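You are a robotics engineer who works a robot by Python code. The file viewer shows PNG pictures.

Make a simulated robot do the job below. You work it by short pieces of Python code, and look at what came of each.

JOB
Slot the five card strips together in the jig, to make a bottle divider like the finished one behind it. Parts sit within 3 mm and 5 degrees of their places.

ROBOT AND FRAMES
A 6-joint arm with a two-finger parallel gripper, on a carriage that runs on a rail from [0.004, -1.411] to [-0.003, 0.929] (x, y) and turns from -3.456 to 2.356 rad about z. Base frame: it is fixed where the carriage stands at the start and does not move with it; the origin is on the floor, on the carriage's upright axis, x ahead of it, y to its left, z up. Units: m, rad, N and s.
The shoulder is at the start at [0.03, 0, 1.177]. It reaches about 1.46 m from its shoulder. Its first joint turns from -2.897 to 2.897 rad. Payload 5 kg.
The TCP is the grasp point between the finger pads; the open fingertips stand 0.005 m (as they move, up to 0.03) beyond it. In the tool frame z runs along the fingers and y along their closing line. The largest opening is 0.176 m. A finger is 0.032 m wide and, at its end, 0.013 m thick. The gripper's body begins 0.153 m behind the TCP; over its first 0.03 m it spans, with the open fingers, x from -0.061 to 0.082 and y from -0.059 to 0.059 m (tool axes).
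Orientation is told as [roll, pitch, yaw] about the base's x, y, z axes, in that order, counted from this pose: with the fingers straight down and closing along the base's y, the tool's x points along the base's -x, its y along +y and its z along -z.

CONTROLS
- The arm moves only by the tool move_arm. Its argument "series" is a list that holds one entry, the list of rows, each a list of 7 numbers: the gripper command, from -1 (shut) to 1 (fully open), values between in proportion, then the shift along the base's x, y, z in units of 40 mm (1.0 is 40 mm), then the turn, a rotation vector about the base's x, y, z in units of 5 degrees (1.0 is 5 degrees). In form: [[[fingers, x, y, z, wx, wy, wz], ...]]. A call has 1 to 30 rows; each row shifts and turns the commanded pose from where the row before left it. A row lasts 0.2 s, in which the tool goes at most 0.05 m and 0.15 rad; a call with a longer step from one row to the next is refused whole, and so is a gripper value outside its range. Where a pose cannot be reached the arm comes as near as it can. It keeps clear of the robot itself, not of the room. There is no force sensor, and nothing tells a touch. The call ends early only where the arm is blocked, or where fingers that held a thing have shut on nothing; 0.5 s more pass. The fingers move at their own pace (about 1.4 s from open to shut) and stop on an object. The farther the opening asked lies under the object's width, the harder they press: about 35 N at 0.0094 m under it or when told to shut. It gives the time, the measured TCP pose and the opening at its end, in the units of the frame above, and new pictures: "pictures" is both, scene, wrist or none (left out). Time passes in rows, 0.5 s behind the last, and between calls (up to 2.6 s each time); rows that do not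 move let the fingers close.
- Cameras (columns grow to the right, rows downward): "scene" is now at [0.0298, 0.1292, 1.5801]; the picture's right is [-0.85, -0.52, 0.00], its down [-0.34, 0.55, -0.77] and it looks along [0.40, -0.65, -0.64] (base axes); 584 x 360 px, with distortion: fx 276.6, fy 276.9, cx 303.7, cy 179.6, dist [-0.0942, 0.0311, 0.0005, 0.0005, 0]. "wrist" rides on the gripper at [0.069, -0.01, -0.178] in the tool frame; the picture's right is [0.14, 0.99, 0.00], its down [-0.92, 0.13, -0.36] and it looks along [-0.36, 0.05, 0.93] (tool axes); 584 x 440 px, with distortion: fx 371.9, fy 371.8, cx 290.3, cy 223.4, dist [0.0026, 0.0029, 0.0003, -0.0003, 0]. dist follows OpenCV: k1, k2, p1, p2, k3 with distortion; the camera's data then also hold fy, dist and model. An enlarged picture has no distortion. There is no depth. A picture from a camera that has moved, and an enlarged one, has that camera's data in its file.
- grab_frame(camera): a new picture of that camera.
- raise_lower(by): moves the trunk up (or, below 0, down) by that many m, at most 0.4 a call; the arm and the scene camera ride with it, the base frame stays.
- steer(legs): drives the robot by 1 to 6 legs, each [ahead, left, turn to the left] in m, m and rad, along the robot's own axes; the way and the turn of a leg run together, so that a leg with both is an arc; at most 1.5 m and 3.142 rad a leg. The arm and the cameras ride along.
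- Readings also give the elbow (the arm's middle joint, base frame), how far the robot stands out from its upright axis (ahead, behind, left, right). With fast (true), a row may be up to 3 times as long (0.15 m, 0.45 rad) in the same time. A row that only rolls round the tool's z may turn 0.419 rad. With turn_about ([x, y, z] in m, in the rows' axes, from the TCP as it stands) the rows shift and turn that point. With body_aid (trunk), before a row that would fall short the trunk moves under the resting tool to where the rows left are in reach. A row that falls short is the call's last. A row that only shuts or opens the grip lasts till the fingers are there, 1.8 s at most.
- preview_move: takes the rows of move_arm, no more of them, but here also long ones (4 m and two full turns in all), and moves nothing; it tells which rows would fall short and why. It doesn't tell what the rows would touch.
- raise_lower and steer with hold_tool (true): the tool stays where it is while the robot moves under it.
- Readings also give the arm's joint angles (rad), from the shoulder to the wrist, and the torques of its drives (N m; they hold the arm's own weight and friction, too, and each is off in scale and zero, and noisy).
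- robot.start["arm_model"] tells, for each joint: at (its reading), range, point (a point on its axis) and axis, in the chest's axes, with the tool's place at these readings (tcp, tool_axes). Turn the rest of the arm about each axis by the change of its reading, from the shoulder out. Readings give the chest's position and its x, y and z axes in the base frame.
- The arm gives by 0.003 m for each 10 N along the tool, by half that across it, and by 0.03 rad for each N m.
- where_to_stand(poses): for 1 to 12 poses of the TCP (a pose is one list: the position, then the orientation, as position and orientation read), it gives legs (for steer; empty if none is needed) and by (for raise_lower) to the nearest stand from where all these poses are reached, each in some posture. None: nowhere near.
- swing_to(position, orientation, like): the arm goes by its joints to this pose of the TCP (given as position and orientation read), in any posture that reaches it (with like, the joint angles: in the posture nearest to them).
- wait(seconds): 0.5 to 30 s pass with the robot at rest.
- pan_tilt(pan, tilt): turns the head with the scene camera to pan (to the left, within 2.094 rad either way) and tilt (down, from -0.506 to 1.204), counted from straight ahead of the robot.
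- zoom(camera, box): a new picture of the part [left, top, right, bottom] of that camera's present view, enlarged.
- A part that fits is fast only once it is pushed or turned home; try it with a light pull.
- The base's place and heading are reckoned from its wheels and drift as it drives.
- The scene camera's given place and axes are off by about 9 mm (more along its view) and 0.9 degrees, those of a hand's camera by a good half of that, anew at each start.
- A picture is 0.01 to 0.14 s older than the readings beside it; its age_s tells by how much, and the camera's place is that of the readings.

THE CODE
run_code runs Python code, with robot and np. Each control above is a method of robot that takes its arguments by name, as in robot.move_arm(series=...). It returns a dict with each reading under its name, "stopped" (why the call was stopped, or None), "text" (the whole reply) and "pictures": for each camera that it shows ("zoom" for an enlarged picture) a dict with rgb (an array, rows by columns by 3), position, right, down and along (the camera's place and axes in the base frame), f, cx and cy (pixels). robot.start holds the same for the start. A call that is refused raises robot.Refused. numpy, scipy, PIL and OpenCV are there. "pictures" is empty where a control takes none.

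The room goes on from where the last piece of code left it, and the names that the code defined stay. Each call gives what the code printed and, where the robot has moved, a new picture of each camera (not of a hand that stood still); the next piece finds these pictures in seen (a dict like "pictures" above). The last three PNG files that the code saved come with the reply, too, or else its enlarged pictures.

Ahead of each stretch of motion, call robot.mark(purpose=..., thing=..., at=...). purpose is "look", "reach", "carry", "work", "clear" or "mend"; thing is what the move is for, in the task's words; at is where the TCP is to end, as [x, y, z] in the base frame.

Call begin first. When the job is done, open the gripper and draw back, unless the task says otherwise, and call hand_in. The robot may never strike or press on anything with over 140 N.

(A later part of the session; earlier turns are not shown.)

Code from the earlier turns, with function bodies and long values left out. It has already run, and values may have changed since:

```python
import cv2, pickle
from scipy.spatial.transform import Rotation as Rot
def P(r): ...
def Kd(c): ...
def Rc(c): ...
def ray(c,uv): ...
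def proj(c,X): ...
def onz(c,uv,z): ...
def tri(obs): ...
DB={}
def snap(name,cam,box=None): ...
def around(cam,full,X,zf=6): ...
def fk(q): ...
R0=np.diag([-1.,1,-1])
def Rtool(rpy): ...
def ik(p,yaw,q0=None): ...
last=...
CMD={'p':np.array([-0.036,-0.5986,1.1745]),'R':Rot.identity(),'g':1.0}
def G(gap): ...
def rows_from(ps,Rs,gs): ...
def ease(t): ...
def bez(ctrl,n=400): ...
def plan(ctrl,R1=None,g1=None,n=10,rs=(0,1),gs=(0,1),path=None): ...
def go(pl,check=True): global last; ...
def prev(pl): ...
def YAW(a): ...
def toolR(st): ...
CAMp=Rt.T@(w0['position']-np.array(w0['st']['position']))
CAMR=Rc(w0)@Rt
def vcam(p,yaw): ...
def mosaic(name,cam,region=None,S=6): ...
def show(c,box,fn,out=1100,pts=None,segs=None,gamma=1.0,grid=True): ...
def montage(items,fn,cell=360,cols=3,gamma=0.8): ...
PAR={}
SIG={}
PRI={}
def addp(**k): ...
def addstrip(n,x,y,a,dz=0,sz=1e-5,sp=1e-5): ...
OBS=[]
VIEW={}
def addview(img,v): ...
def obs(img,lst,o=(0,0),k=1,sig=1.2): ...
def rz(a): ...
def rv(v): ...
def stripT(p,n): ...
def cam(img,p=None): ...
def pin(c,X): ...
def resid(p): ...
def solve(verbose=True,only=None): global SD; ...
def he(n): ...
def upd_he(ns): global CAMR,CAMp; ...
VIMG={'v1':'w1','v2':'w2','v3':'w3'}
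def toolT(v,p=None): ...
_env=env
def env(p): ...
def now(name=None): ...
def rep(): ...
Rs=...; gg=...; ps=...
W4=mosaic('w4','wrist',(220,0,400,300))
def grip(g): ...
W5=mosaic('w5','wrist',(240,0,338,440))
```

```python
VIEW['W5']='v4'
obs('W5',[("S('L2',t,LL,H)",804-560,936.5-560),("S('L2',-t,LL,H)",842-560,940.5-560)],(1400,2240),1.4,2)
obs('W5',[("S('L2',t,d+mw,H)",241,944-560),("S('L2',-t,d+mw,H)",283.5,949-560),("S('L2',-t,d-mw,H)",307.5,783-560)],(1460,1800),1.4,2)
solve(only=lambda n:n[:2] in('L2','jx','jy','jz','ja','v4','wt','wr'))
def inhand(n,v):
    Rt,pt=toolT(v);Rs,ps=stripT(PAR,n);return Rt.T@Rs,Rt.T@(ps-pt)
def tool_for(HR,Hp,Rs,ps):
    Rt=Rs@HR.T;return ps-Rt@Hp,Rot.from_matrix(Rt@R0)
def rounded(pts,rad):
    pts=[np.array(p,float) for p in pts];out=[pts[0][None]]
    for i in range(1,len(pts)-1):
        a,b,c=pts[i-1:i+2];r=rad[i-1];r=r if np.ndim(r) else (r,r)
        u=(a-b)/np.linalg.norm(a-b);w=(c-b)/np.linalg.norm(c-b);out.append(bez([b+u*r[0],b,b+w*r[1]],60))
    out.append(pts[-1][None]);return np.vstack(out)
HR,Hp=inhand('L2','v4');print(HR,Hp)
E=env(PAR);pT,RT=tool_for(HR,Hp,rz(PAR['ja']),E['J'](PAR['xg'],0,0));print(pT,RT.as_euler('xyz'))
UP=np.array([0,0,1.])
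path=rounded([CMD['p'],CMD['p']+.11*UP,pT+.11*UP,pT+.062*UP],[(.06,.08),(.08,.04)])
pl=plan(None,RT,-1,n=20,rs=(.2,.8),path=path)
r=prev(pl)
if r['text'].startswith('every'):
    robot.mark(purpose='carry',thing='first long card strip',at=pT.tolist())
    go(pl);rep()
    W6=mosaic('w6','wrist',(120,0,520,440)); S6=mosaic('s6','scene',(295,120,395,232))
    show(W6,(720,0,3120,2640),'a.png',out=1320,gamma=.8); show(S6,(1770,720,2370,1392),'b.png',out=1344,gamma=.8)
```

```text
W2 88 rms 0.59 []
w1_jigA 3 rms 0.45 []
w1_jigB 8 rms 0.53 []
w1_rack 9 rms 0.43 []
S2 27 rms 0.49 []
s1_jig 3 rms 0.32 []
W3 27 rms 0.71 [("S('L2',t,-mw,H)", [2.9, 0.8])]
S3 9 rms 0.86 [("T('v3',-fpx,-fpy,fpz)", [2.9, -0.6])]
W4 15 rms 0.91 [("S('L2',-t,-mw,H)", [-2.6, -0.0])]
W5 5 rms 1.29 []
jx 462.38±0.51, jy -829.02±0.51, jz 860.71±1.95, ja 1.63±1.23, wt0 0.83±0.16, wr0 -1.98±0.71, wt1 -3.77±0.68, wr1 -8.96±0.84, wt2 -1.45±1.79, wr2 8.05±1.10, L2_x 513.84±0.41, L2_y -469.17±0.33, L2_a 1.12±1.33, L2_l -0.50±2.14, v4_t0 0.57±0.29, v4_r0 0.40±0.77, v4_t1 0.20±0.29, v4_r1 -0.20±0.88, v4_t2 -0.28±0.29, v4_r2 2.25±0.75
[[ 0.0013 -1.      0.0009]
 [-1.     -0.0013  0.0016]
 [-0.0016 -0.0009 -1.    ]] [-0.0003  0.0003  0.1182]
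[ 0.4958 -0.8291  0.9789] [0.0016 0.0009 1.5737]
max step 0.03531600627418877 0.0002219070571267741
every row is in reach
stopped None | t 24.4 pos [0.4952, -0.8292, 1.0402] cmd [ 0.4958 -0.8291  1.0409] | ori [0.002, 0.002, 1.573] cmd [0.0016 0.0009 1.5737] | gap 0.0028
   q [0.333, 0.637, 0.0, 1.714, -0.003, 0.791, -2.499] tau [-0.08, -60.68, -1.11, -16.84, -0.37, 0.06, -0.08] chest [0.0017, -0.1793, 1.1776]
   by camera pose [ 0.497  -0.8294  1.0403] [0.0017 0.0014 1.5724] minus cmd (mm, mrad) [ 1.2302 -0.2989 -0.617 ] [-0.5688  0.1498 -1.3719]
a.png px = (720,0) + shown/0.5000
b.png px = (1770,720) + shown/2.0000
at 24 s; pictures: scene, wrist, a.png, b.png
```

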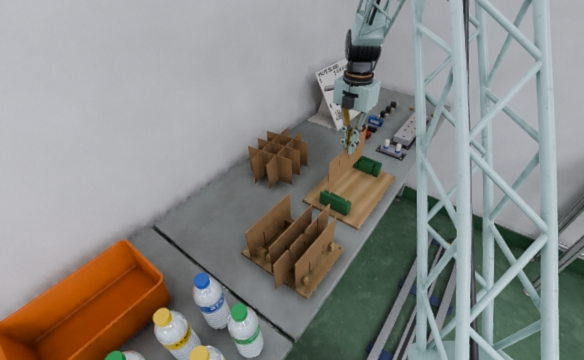

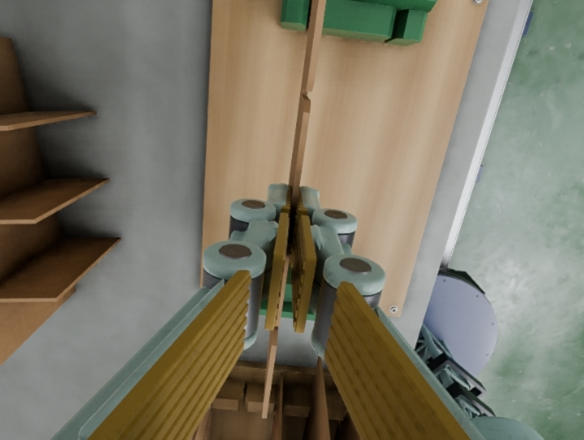

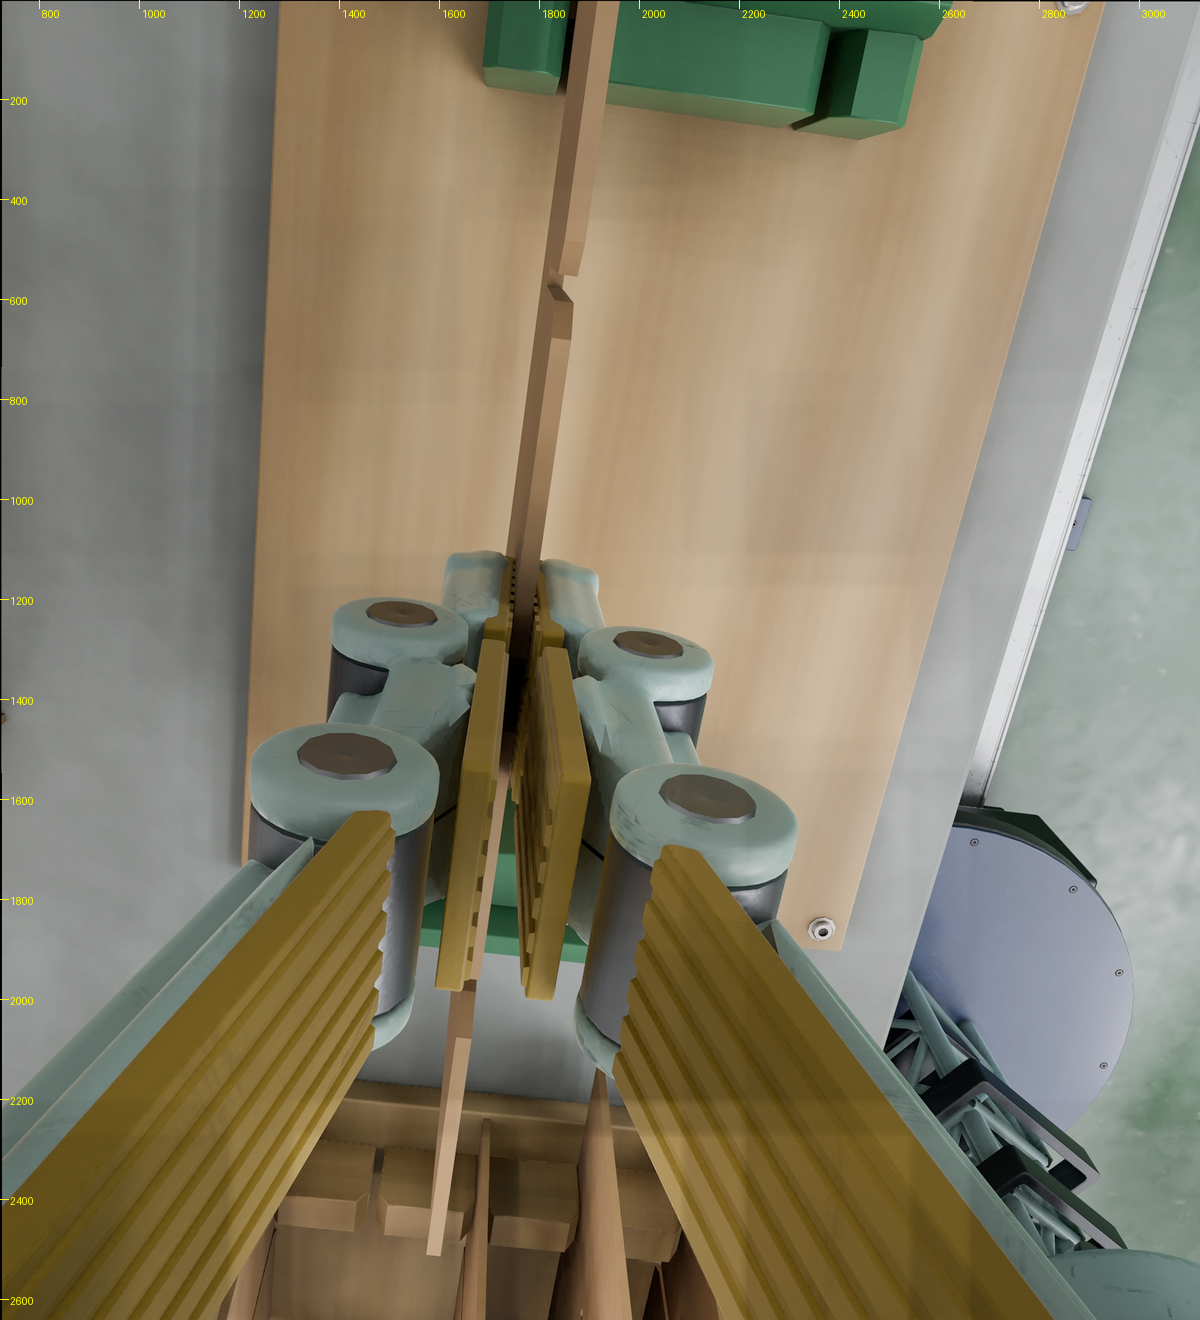

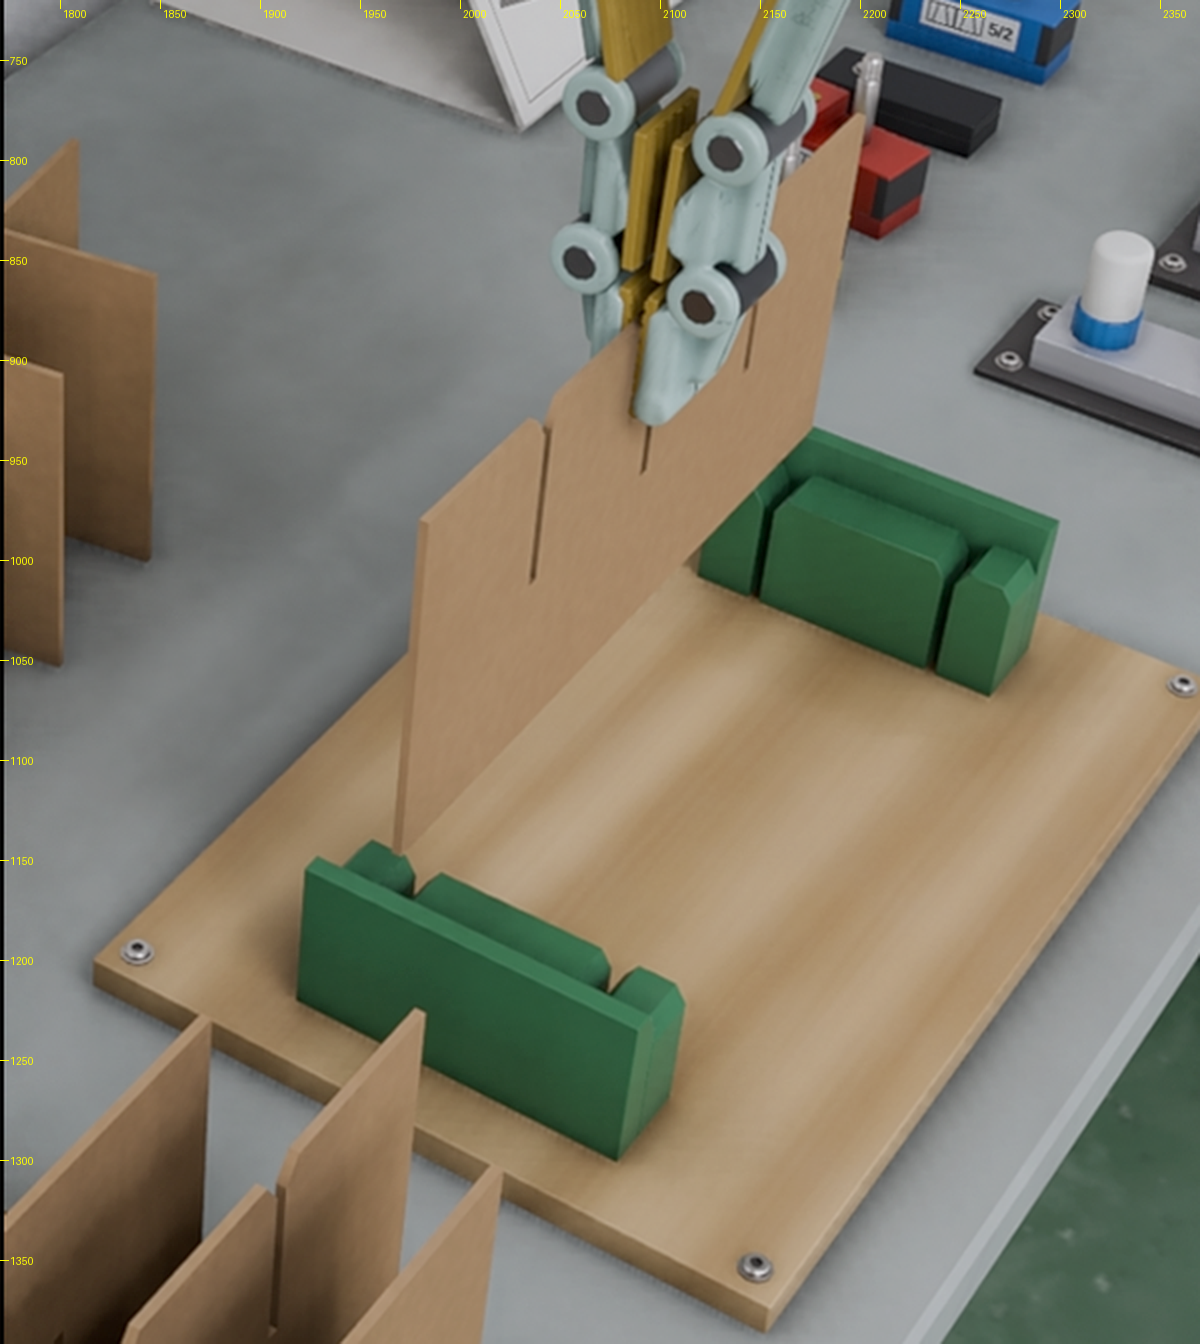

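```python
def wview(img,v):
    addview(img,v);VIMG[v]=img.lower();setprior(v)
def setprior(v):
    c=DB[VIMG[v]];Rt=toolR(c['st']);dp=np.array(c['st']['position'])+Rt@CAMp-c['position']
    dr=Rot.from_matrix((CAMR@Rt.T).T@Rc(c)).as_rotvec()
    for i in range(3): PRI[v+'_t%d'%i]=dp[i]/2;PRI[v+'_r%d'%i]=dr[i]/2;SIG[v+'_t%d'%i]=.0005
wview('W6','v6');addview('S6','c6')
upd_he(['w0','w1','w2','w3','w4','w6'])
for v in VIMG: setprior(v)
RH0=np.array([[0,-1,0],[-1,0,0],[0,0,-1.]])
def addheld(n,HR,Hp,st=.0003,sr=.003):
    r=Rot.from_matrix(HR@RH0.T).as_rotvec();q=Hp+HR@np.array([0,0,.105])
    for i in range(3): addp(**{n+'_ht%d'%i:(q[i],st),n+'_hr%d'%i:(r[i],sr)})
def heldT(n,p=None):
    p=p or PAR;R=rv([p[n+'_hr%d'%i] for i in range(3)])@RH0;return R,np.array([p[n+'_ht%d'%i] for i in range(3)])-R@np.array([0,0,.105])
_env2=env
def env(p):
    e=_env2(p);ch={}
    def Hd(v,n,*x):
        if n not in ch: ch[n]=heldT(n,p)
        return e['T'](v,*(ch[n][0]@np.array(x)+ch[n][1]))
    e['Hd']=Hd;return e
addheld('L2',HR,Hp)
obs('W6',[('J(-sx,sy,hs)',823,932.5),('J(xo,-yi,0)',486,85.5),('J(xg+gw,-yi,0)',555,95.5),('J(-xg+gw,-yi,0)',779,126),('J(-xg-gw,-yi,0)',792.5,128.5),('J(-xo,-yi,0)',860,139),('J(-xg+gw+cx,-yi,hb)',806,109),('J(-xg-gw-cx,-yi,hb)',851,115.5),('J(-xg-gw-cx,-yw,hb)',868,31),('J(-xg+gw+cx,-yw,hb)',821.5,23.5),('J(xo-cx,-yi,hb)',493.5,66),('J(xg+gw+cx,-yi,hb)',545.5,73),
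 ("Hd('v6','L2',t,LL,H)",426.5,1254.5),("Hd('v6','L2',-t,LL,H)",440.5,1256),("Hd('v6','L2',t,d+mw,H)",456,1037),("Hd('v6','L2',-t,d+mw,H)",471,1039),("Hd('v6','L2',t,-d+mw,H)",551,337.5),("Hd('v6','L2',-t,-d+mw,H)",571,340),("Hd('v6','L2',-t,-d-sw,H-md)",577,276.5),("Hd('v6','L2',-t,-d+sw,H-md)",573,302.5)],(720,0),.5,2.0)
obs('S6',[('J(-sx,sy,hs)',755.5,1264),('J(sx,sy,hs)',137,947.5),('J(-sx,-sy,hs)',1183.5,682),('J(-xo,yo,0)',617,1161),('J(xo,yo,0)',296.5,999),('J(xo,yo,hw)',306,866),('J(-xo,-yo,hw)',1059,521),('J(-xo,-yi,0)',990,695.5),('J(xo,-yi,0)',699,575),
 ("Hd('v6','L2',t,LL,H)",418.5,518.5),("Hd('v6','L2',t,-LL,H)",857,113),("Hd('v6','L2',-t,-LL,H)",865,116),("Hd('v6','L2',-t,LL,0)",401.5,856),("Hd('v6','L2',t,LL,0)",393,852),("Hd('v6','L2',-t,-LL,0)",813,429),("Hd('v6','L2',t,d+mw,H)",529,418)],(1770,720),2,1.0)
solve(only=lambda n:n[:2] in('L2','jx','jy','jz','ja','v6','wt','wr'))
def injig(X): return rz(PAR['ja']).T@(X-[PAR['jx'],PAR['jy'],PAR['jz']])
E=env(PAR)
for l in(-1,1):
    for h in (0,1): print(l,h,injig(E['Hd']('v6','L2',0,l*PAR['LL'],h*PAR['H']))*1e3)
print('groove',PAR['xg'],PAR['yw'],PAR['LL'])
R,o=toolT('v6');print(o,Rot.from_matrix(R@R0).as_euler('xyz'))
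```

```text
w0 [0.5953 1.1341 0.6022] [ 0.2052  0.4815 -0.7991]
w1 [0.0351 0.4968 0.3388] [-0.4043 -0.9728 -0.455 ]
w2 [-0.435  -1.1784  0.1641] [-0.2994  0.1734  0.5009]
w3 [-0.4138  0.1473  0.0438] [-0.1944 -0.1383 -1.0154]
w4 [-0.0712  0.9517 -1.3906] [0.5758 1.141  1.5801]
w6 [ 0.2896 -1.5515  0.2418] [ 0.1171 -0.6848  0.1885]
[ 0.0686 -0.0088 -0.1778]
W2 88 rms 0.59 [('J(-xo,-yw,0)', [2.6, 1.0])]
w1_jigA 3 rms 0.43 []
w1_jigB 8 rms 0.52 []
w1_rack 9 rms 0.43 []
S2 27 rms 0.48 []
s1_jig 3 rms 0.3 []
W3 27 rms 0.68 [("S('L2',t,-mw,H)", [2.8, 0.7])]
S3 9 rms 0.85 [("T('v3',-fpx,-fpy,fpz)", [2.9, -0.9])]
W4 15 rms 0.89 [("S('L2',-t,-mw,H)", [-2.6, -0.0])]
W5 5 rms 1.26 []
W6 20 rms 0.88 [('J(xo-cx,-yi,hb)', [3.2, -0.6])]
S6 16 rms 0.42 []
jx 462.68±0.38, jy -828.69±0.42, jz 859.91±0.51, ja 2.23±1.06, wt0 0.95±0.15, wr0 -1.93±0.68, wt1 -3.71±0.25, wr1 -8.54±0.75, wt2 -1.21±0.61, wr2 8.00±0.98, L2_x 513.93±0.41, L2_y -468.90±0.34, L2_a 1.77±1.19, L2_l -0.97±2.03, v6_t0 -1.09±0.39, v6_r0 -0.05±0.82, v6_t1 0.02±0.39, v6_r1 1.06±0.85, v6_t2 0.30±0.36, v6_r2 -0.67±0.77, L2_ht0 -0.24±0.17, L2_hr0 -1.57±2.34, L2_ht1 0.07±0.09, L2_hr1 -1.68±1.69, L2_ht2 13.19±0.30, L2_hr2 0.03±1.18
-1 0 [  32.174 -130.808   62.17 ]
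-1 1 [  32.7139 -130.8456  181.885 ]
1 0 [ 32.4137 129.8538  62.2508]
1 1 [ 32.9536 129.8162 181.9657]
groove 0.032942394514181614 0.13106734554426402 0.13033096270857186
[ 0.4956 -0.8293  1.0403] [0.0029 0.0014 1.5721]
at 24 s; pictures: none, as the robot has not moved
```

```python
def down(dxy,dz,dR=(0,0,0),n=7,g=None):
    p=CMD['p'];q=p+[dxy[0],dxy[1],0]
    return plan([q-UP*min(dz*.1,.002),q-UP*min(dz*.2,.004),q-UP*dz],Rot.from_rotvec(dR)*CMD['R'],g,n=n,rs=(0,.25))
robot.mark(purpose='carry',thing='first long card strip',at=(CMD['p']+[.0003,.0005,-.063]).tolist())
go(down((.0003,.0005),.032,(0,-.003,.001),n=7));rep()
W7=mosaic('w7','wrist',(262,0,440,130)); S7=mosaic('s7','scene',(298,125,396,232))
def ncc(A,B,uv,r=30,s=40):
    u,v=int(uv[0]),int(uv[1]);g=lambda c:cv2.GaussianBlur(c.astype(np.float32),(0,0),1)
    def gr(c):
        c=np.log(g(c)+10);return np.sqrt((cv2.Sobel(c,-1,1,0)**2+cv2.Sobel(c,-1,0,1)**2).sum(2))
    a=gr(A['rgb'][v-r:v+r+1,u-r:u+r+1]);b=gr(B['rgb'][v-r-s:v+r+s+1,u-r-s:u+r+s+1])
    m=cv2.matchTemplate(b,a,cv2.TM_CCOEFF_NORMED);y,x=np.unravel_index(m.argmax(),m.shape);return int(x-s),int(y-s),round(float(m.max()),2)
print(ncc(W6,W7,(1845,590),60))
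show(W7,(1572,0,2640,780),'a.png',out=1068,gamma=.8); show(S7,(1770,720,2370,1392),'b.png',out=1344,gamma=.8)
```

```text
stopped None | t 26.0 pos [0.4975, -0.828, 1.007] cmd [ 0.4961 -0.8286  1.0089] | ori [0.002, 0.0, 1.573] cmd [-0.0014  0.0009  1.5747] | gap 0.0028
   q [0.332, 0.67, 0.0, 1.731, -0.003, 0.742, -2.499] tau [-0.32, -61.44, -1.38, -16.92, -0.43, 0.14, -0.09] chest [0.0017, -0.1794, 1.1776]
   by camera pose [ 0.4978 -0.8293  1.0089] [ 0.0021 -0.0001  1.5731] minus cmd (mm, mrad) [ 1.7519 -0.6851  0.0026] [ 0.9319  3.5792 -1.6154]
(0, 0, 0.97)
a.png px = (1572,0) + shown/1.0000
b.png px = (1770,720) + shown/2.0000
at 26 s; pictures: scene, wrist, a.png, b.png
```

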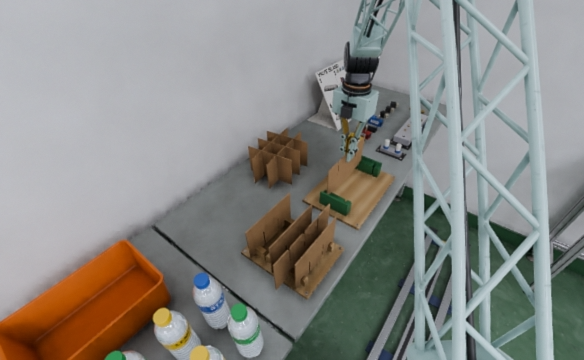

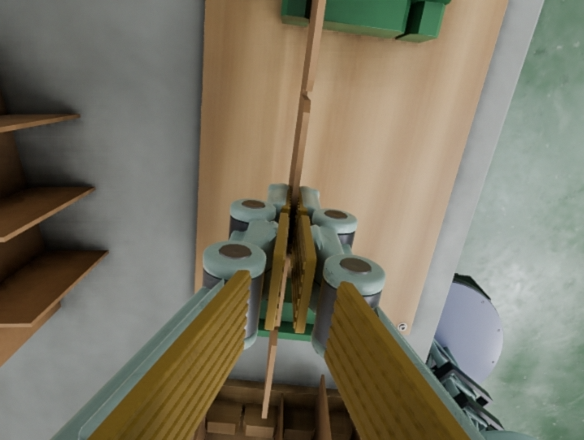

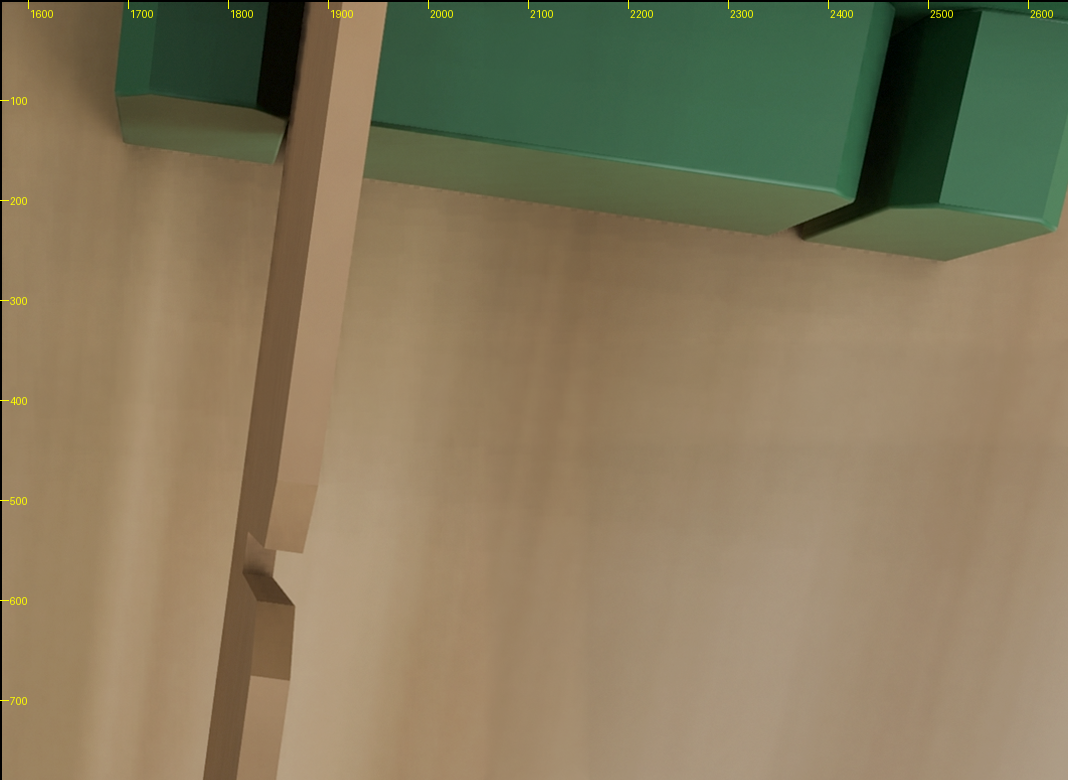

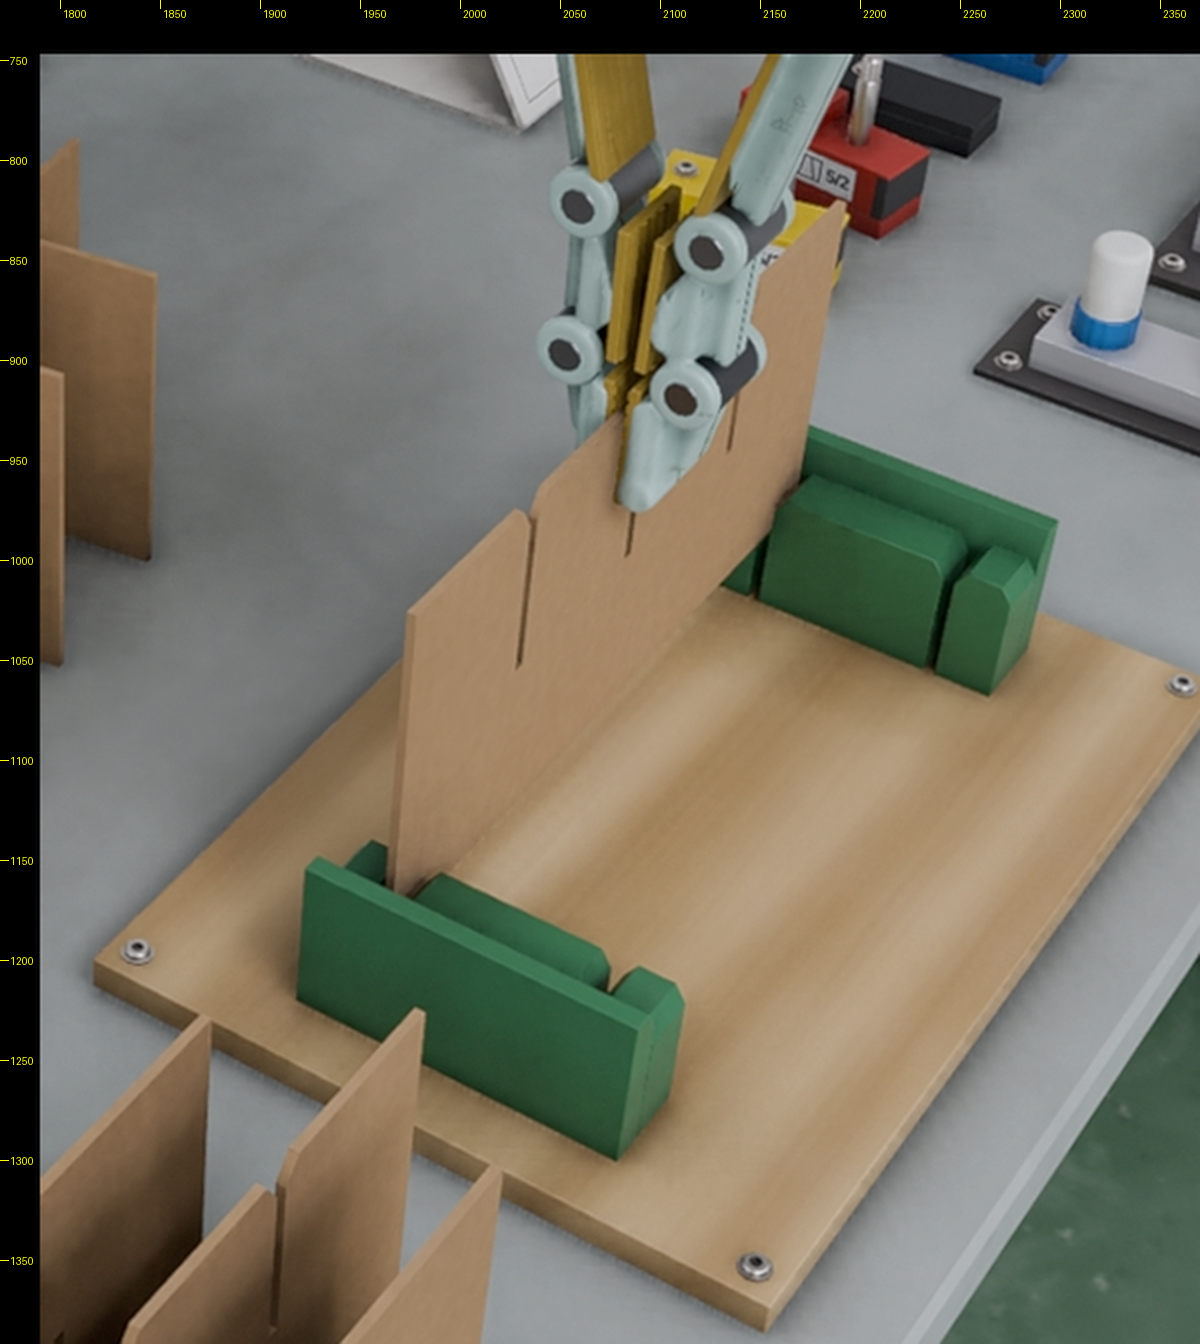

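```python
robot.mark(purpose='work',thing='first long card strip',at=(CMD['p']+[-.0007,0,-.0315]).tolist())
go(down((-.0007,0),.0315,n=6));rep()
W8=mosaic('w8','wrist',(262,0,470,130)); S8=mosaic('s8','scene',(298,125,396,232))
print(ncc(W6,W8,(1845,590),60))
def strip_segs(f,long=True,side=-1,col='cyan'):
    p=PAR;t=side*p['t'];H=p['H']
    if long:
        pts=[(-p['LL'],0),(-p['LL'],H)]
        for c in(-p['d'],0,p['d']): pts+=[(c-p['mw'],H),(c-p['sw'],H-p['md']),(c-p['sw'],H-p['sd']),(c+p['sw'],H-p['sd']),(c+p['sw'],H-p['md']),(c+p['mw'],H)]
        pts+=[(p['LL'],H),(p['LL'],0)]
    else:
        pts=[(-p['LS'],H),(-p['LS'],0)]
        for c in(-p['d']/2,p['d']/2): pts+=[(c-p['mw'],0),(c-p['sw'],p['md']),(c-p['sw'],p['sd']),(c+p['sw'],p['sd']),(c+p['sw'],p['md']),(c+p['mw'],0)]
        pts+=[(p['LS'],0),(p['LS'],H)]
    X=[f(t,a,b) for a,b in pts];return [(a,b,col) for a,b in zip(X,X[1:]+X[:1])]
def scam(M): c=cam('S6');c['rgb']=M['rgb'];return c
E=env(PAR)
show(W8,(1572,0,2820,780),'a.png',out=1248,gamma=.8); show(scam(S8),(1770,720,2370,1392),'b.png',out=1344,gamma=.8,segs=strip_segs(lambda a,l,h:E['J'](PAR['xg']+a,l,h)))
```

```text
stopped None | t 27.5 pos [0.4953, -0.8289, 0.9773] cmd [ 0.4954 -0.8286  0.9774] | ori [0.001, 0.0, 1.573] cmd [-0.0014  0.0009  1.5747] | gap 0.0028
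   q [0.333, 0.702, 0.0, 1.749, -0.003, 0.691, -2.499] tau [0.02, -60.62, -1.34, -14.8, -0.51, -0.05, -0.21] chest [0.0016, -0.1792, 1.1776]
   by camera pose [ 0.4976 -0.8279  0.978 ] [0.0008 0.0013 1.5708] minus cmd (mm, mrad) [2.2398 0.6888 0.5955] [-0.4529  2.2805 -3.9148]
(0, 0, 0.71)
a.png px = (1572,0) + shown/1.0000
b.png px = (1770,720) + shown/2.0000
at 27 s; pictures: scene, wrist, a.png, b.png
```

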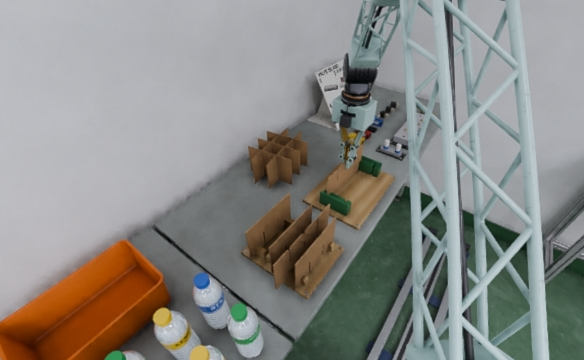

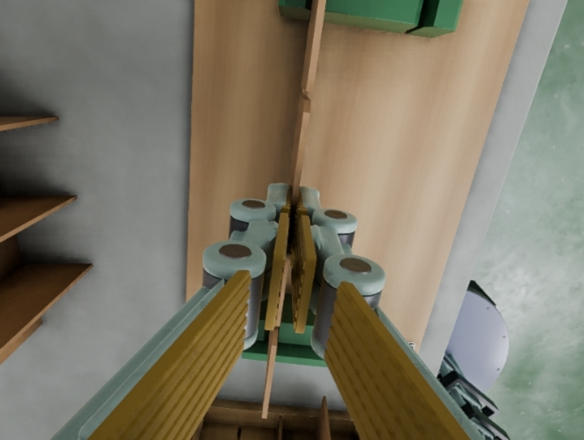

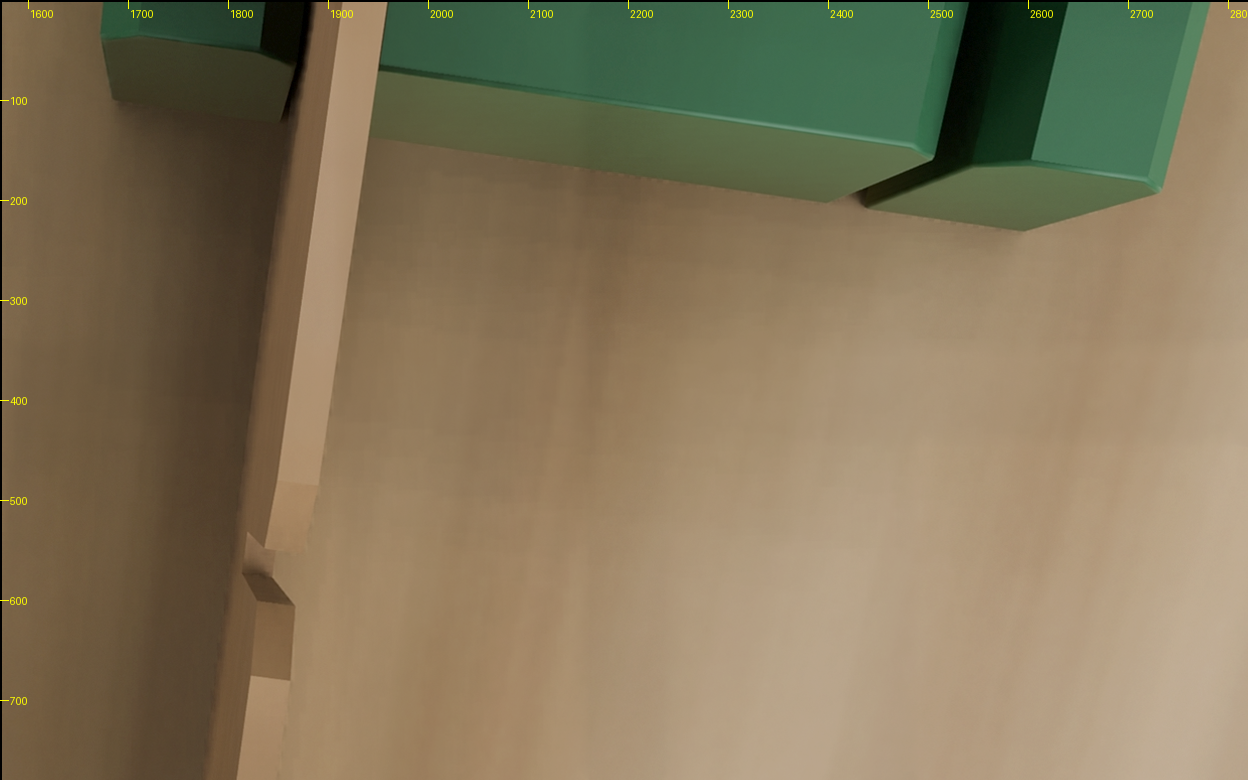

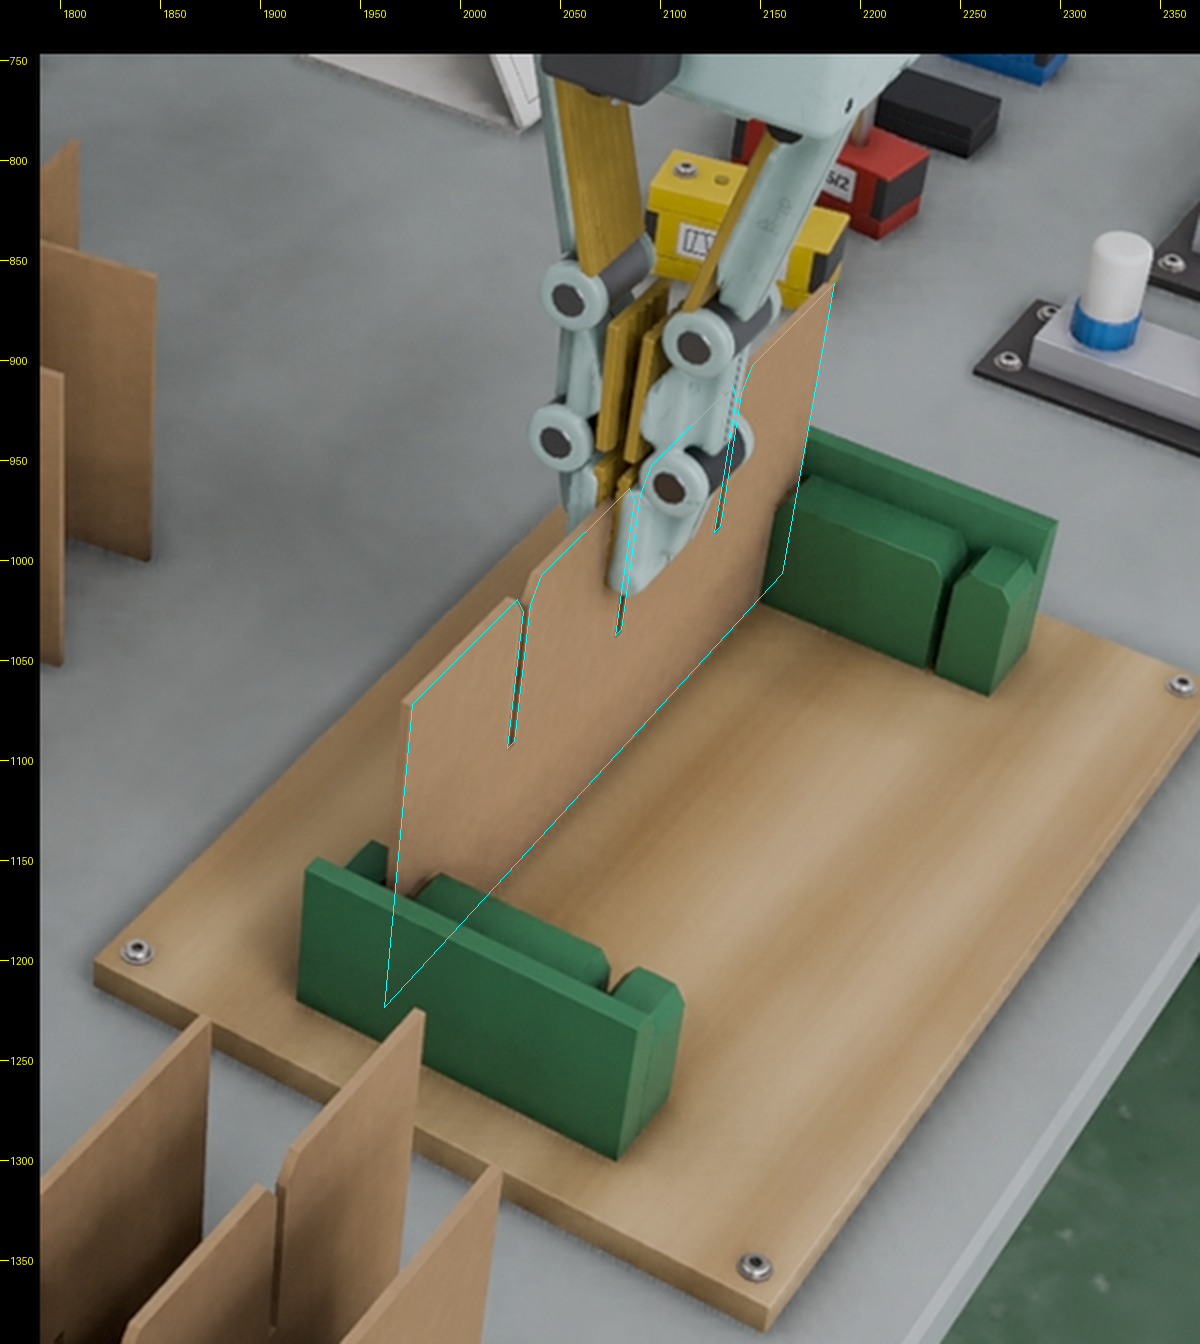

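```python
SEAT1=dict(CMD)
def release(thing,gap=0.017,dz=0.04):
    robot.mark(purpose='clear',thing=thing,at=(CMD['p']+dz*UP).tolist())
    ps,Rs,gg=plan([CMD['p']+dz*UP],None,None,n=4)
    return go(([CMD['p'],*ps],[CMD['R'],*Rs],[G(gap)]*(len(ps)+1)))
release('first long card strip')
RY90=Rot.from_euler('xyz',[0,0,np.pi/2+0.003])
pG=np.array([PAR['L1_x'],PAR['L1_y'],0.978]);print(pG)
a=CMD['p'].copy();a[2]=1.055;b=pG.copy();b[2]=1.055
pl=plan(None,RY90,None,n=18,rs=(.1,.7),path=rounded([CMD['p'],a,b,pG],[(.035,.08),(.08,.035)]))
r=prev(pl)
if r['text'].startswith('every') and not last['stopped']:
    robot.mark(purpose='reach',thing='second long card strip',at=pG.tolist())
    go(pl);rep()
    W9=mosaic('w9','wrist',(240,0,338,440)); S9=mosaic('s9','scene',(298,135,396,232))
    print(ncc(W5,W9,(1845,590),60),ncc(W5,W9,(1590,2500),30))
    montage([(W9,(1850,580),170,'slot -d'),(W9,(1750,1300),250,'mid'),(W9,(1660,2000),200,'slot +d'),(W9,(1600,2440),150,'end')],'a.png',cell=560,cols=2)
    show(scam(S9),(1770,800,2370,1392),'b.png',out=1200,gamma=.8,segs=strip_segs(lambda a,l,h:E['J'](PAR['xg']+a,l,h)))
```

```text
stopped None | t 29.2 pos [0.4954, -0.8291, 1.0161] cmd [ 0.4954 -0.8286  1.0174] | ori [0.001, 0.002, 1.573] cmd [-0.0014  0.0009  1.5747] | gap 0.0168
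   q [0.333, 0.66, 0.0, 1.731, -0.003, 0.75, -2.501] tau [-0.37, -61.28, -0.94, -16.42, -0.31, 0.13, -0.08] chest [0.0017, -0.1794, 1.1776]
[ 0.4299 -0.4692  0.978 ]
max step 0.036708575574718905 0.00026706384012553137
every row is in reach
stopped None | t 33.3 pos [0.4291, -0.4687, 0.9784] cmd [ 0.4299 -0.4692  0.978 ] | ori [0.002, 0.0, 1.573] cmd [0.     0.     1.5738] | gap 0.0168
   q [-0.005, 0.429, 0.0, 2.424, -0.007, 0.291, -2.157] tau [-0.04, -40.06, -1.18, -8.2, -0.27, 0.06, -0.08] chest [0.0014, -0.1792, 1.1776]
   by camera pose [ 0.4308 -0.4685  0.9791] [0.0007 0.0008 1.5728] minus cmd (mm, mrad) [0.8904 0.7275 1.1222] [-0.8496  0.6548 -0.9515]
(2, 2, 0.52) (3, 0, 0.85)
b.png px = (1770,800) + shown/2.0000
at 33 s; pictures: scene, wrist, a.png, b.png
```

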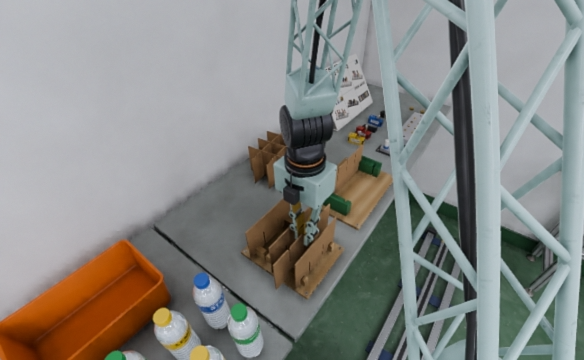

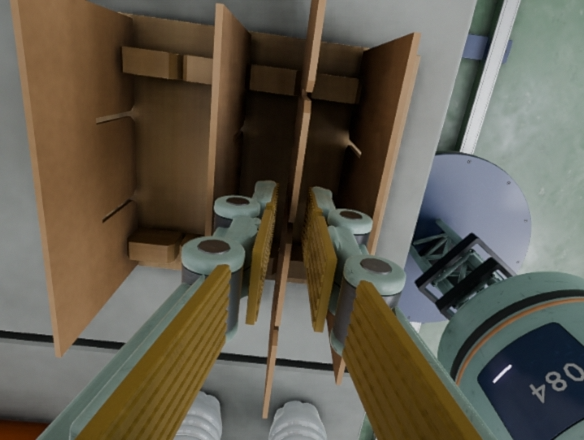

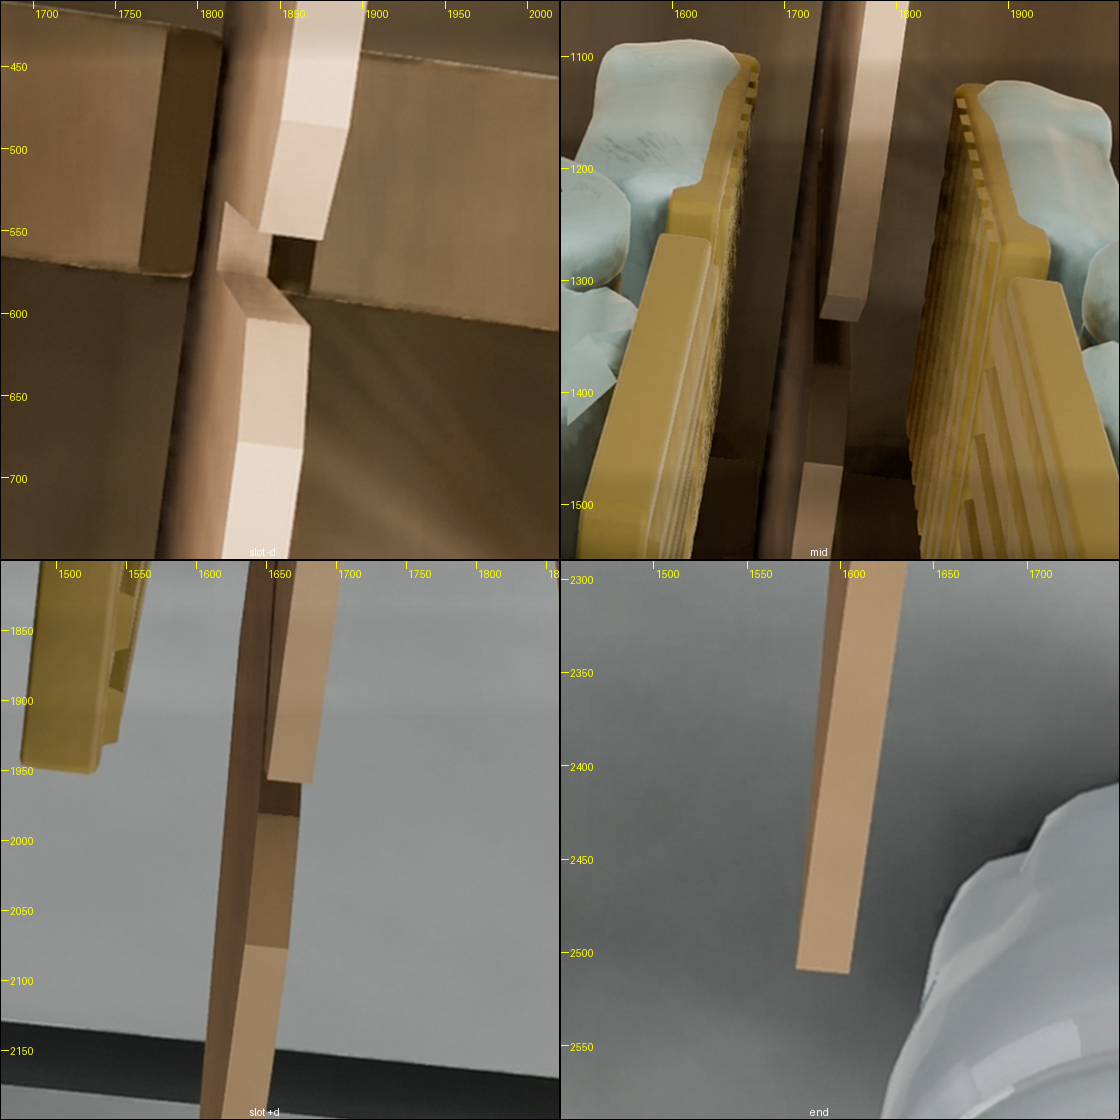

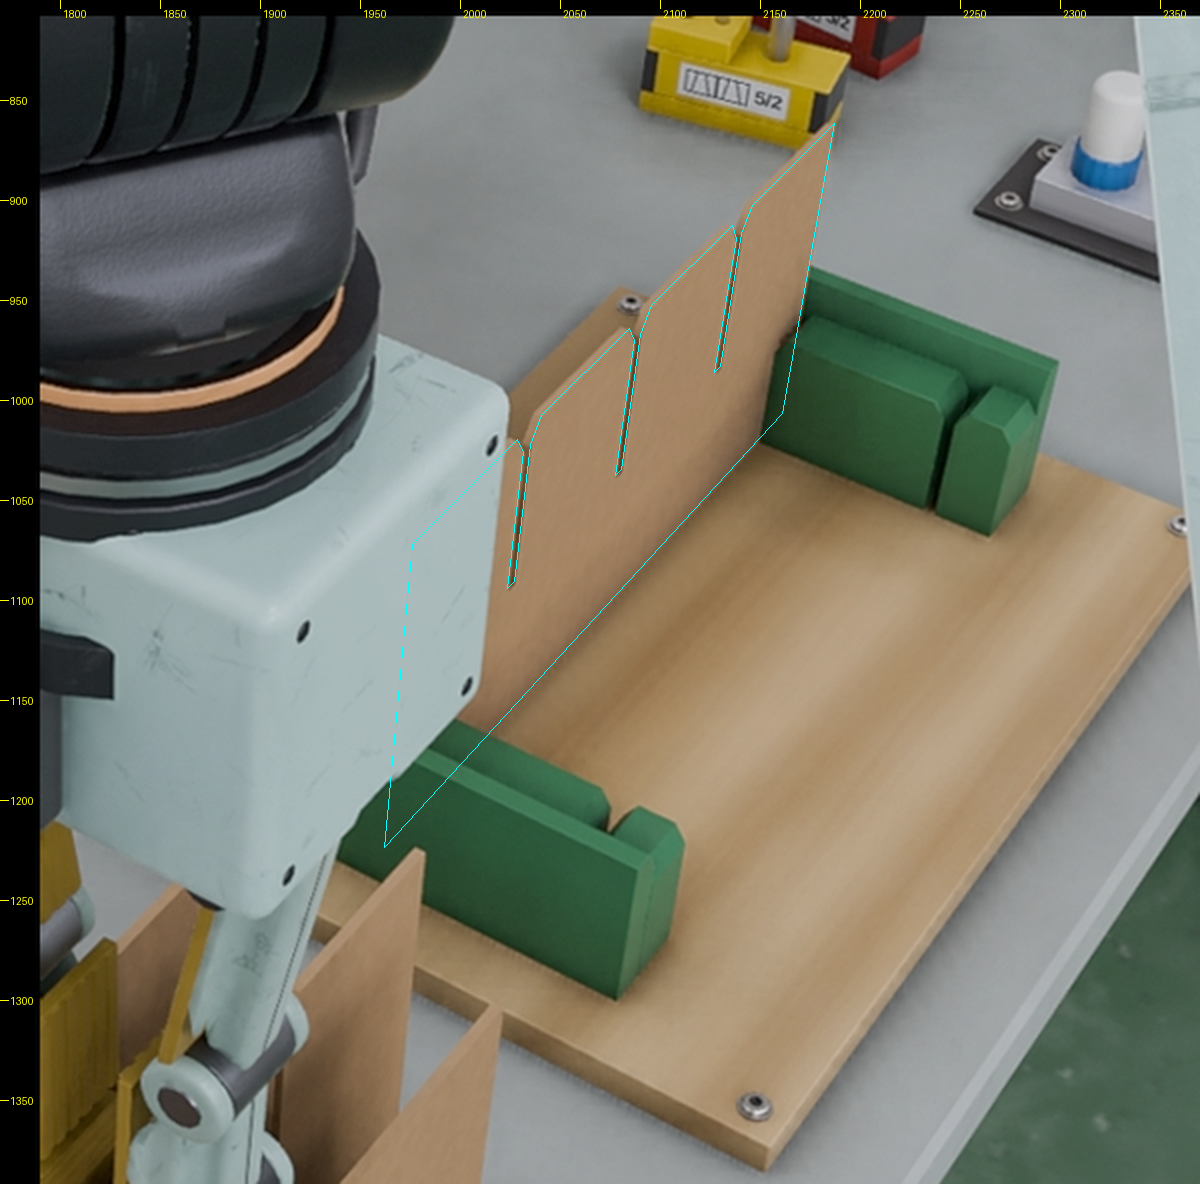

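```python
grip(-1.0)
pT=np.array([0.4299,-0.8288,0.978])
pl=plan(None,RY90,-1,n=19,path=rounded([CMD['p'],CMD['p']+.11*UP,pT+.11*UP,pT+.062*UP],[(.06,.08),(.08,.04)]))
r=prev(pl)
if r['text'].startswith('every') and 0.0015<last['finger_gap']<0.004:
    robot.mark(purpose='carry',thing='second long card strip',at=pT.tolist())
    go(pl);rep()
    W10=mosaic('w10','wrist',(150,0,430,440)); S10=mosaic('s10','scene',(298,125,396,232))
    print(ncc(W6,W10,(1845,590),60),ncc(W6,W10,(1590,2500),30))
    show(W10,(900,0,2580,800),'a.png',out=1260,gamma=.8); show(W10,(900,0,2580,2640),'c.png',out=1320,gamma=.8); show(S10,(1770,720,2370,1392),'b.png',out=1344,gamma=.8)
```

```text
stopped None | t 34.0 pos [0.4291, -0.4687, 0.9784] cmd [ 0.4299 -0.4692  0.978 ] | ori [0.002, 0.0, 1.573] cmd [0.     0.     1.5738] | gap 0.0028
   q [-0.005, 0.429, 0.0, 2.424, -0.007, 0.29, -2.157] tau [-0.19, -40.22, -0.84, -8.36, -0.49, 0.19, -0.06] chest [0.0016, -0.1793, 1.1776]
max step 0.037166819011017205 8.551587335102172e-21
every row is in reach
stopped None | t 38.2 pos [0.43, -0.8295, 1.0393] cmd [ 0.4299 -0.8288  1.04  ] | ori [0.002, 0.0, 1.573] cmd [0.     0.     1.5738] | gap 0.0028
   q [0.403, 0.595, 0.0, 1.808, -0.003, 0.74, -2.569] tau [-0.28, -57.8, -1.28, -16.41, -0.22, 0.21, -0.16] chest [0.0017, -0.1794, 1.1776]
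   by camera pose [ 0.4312 -0.8285  1.0391] [ 0.0023 -0.0012  1.5747] minus cmd (mm, mrad) [ 1.282   0.271  -0.9205] [1.2194 2.2888 0.9183]
(-5, -3, 0.66) (2, -2, 0.92)
a.png px = (900,0) + shown/0.7500
c.png px = (900,0) + shown/0.5000
b.png px = (1770,720) + shown/2.0000
at 38 s; pictures: scene, wrist, a.png, c.png, b.png
```

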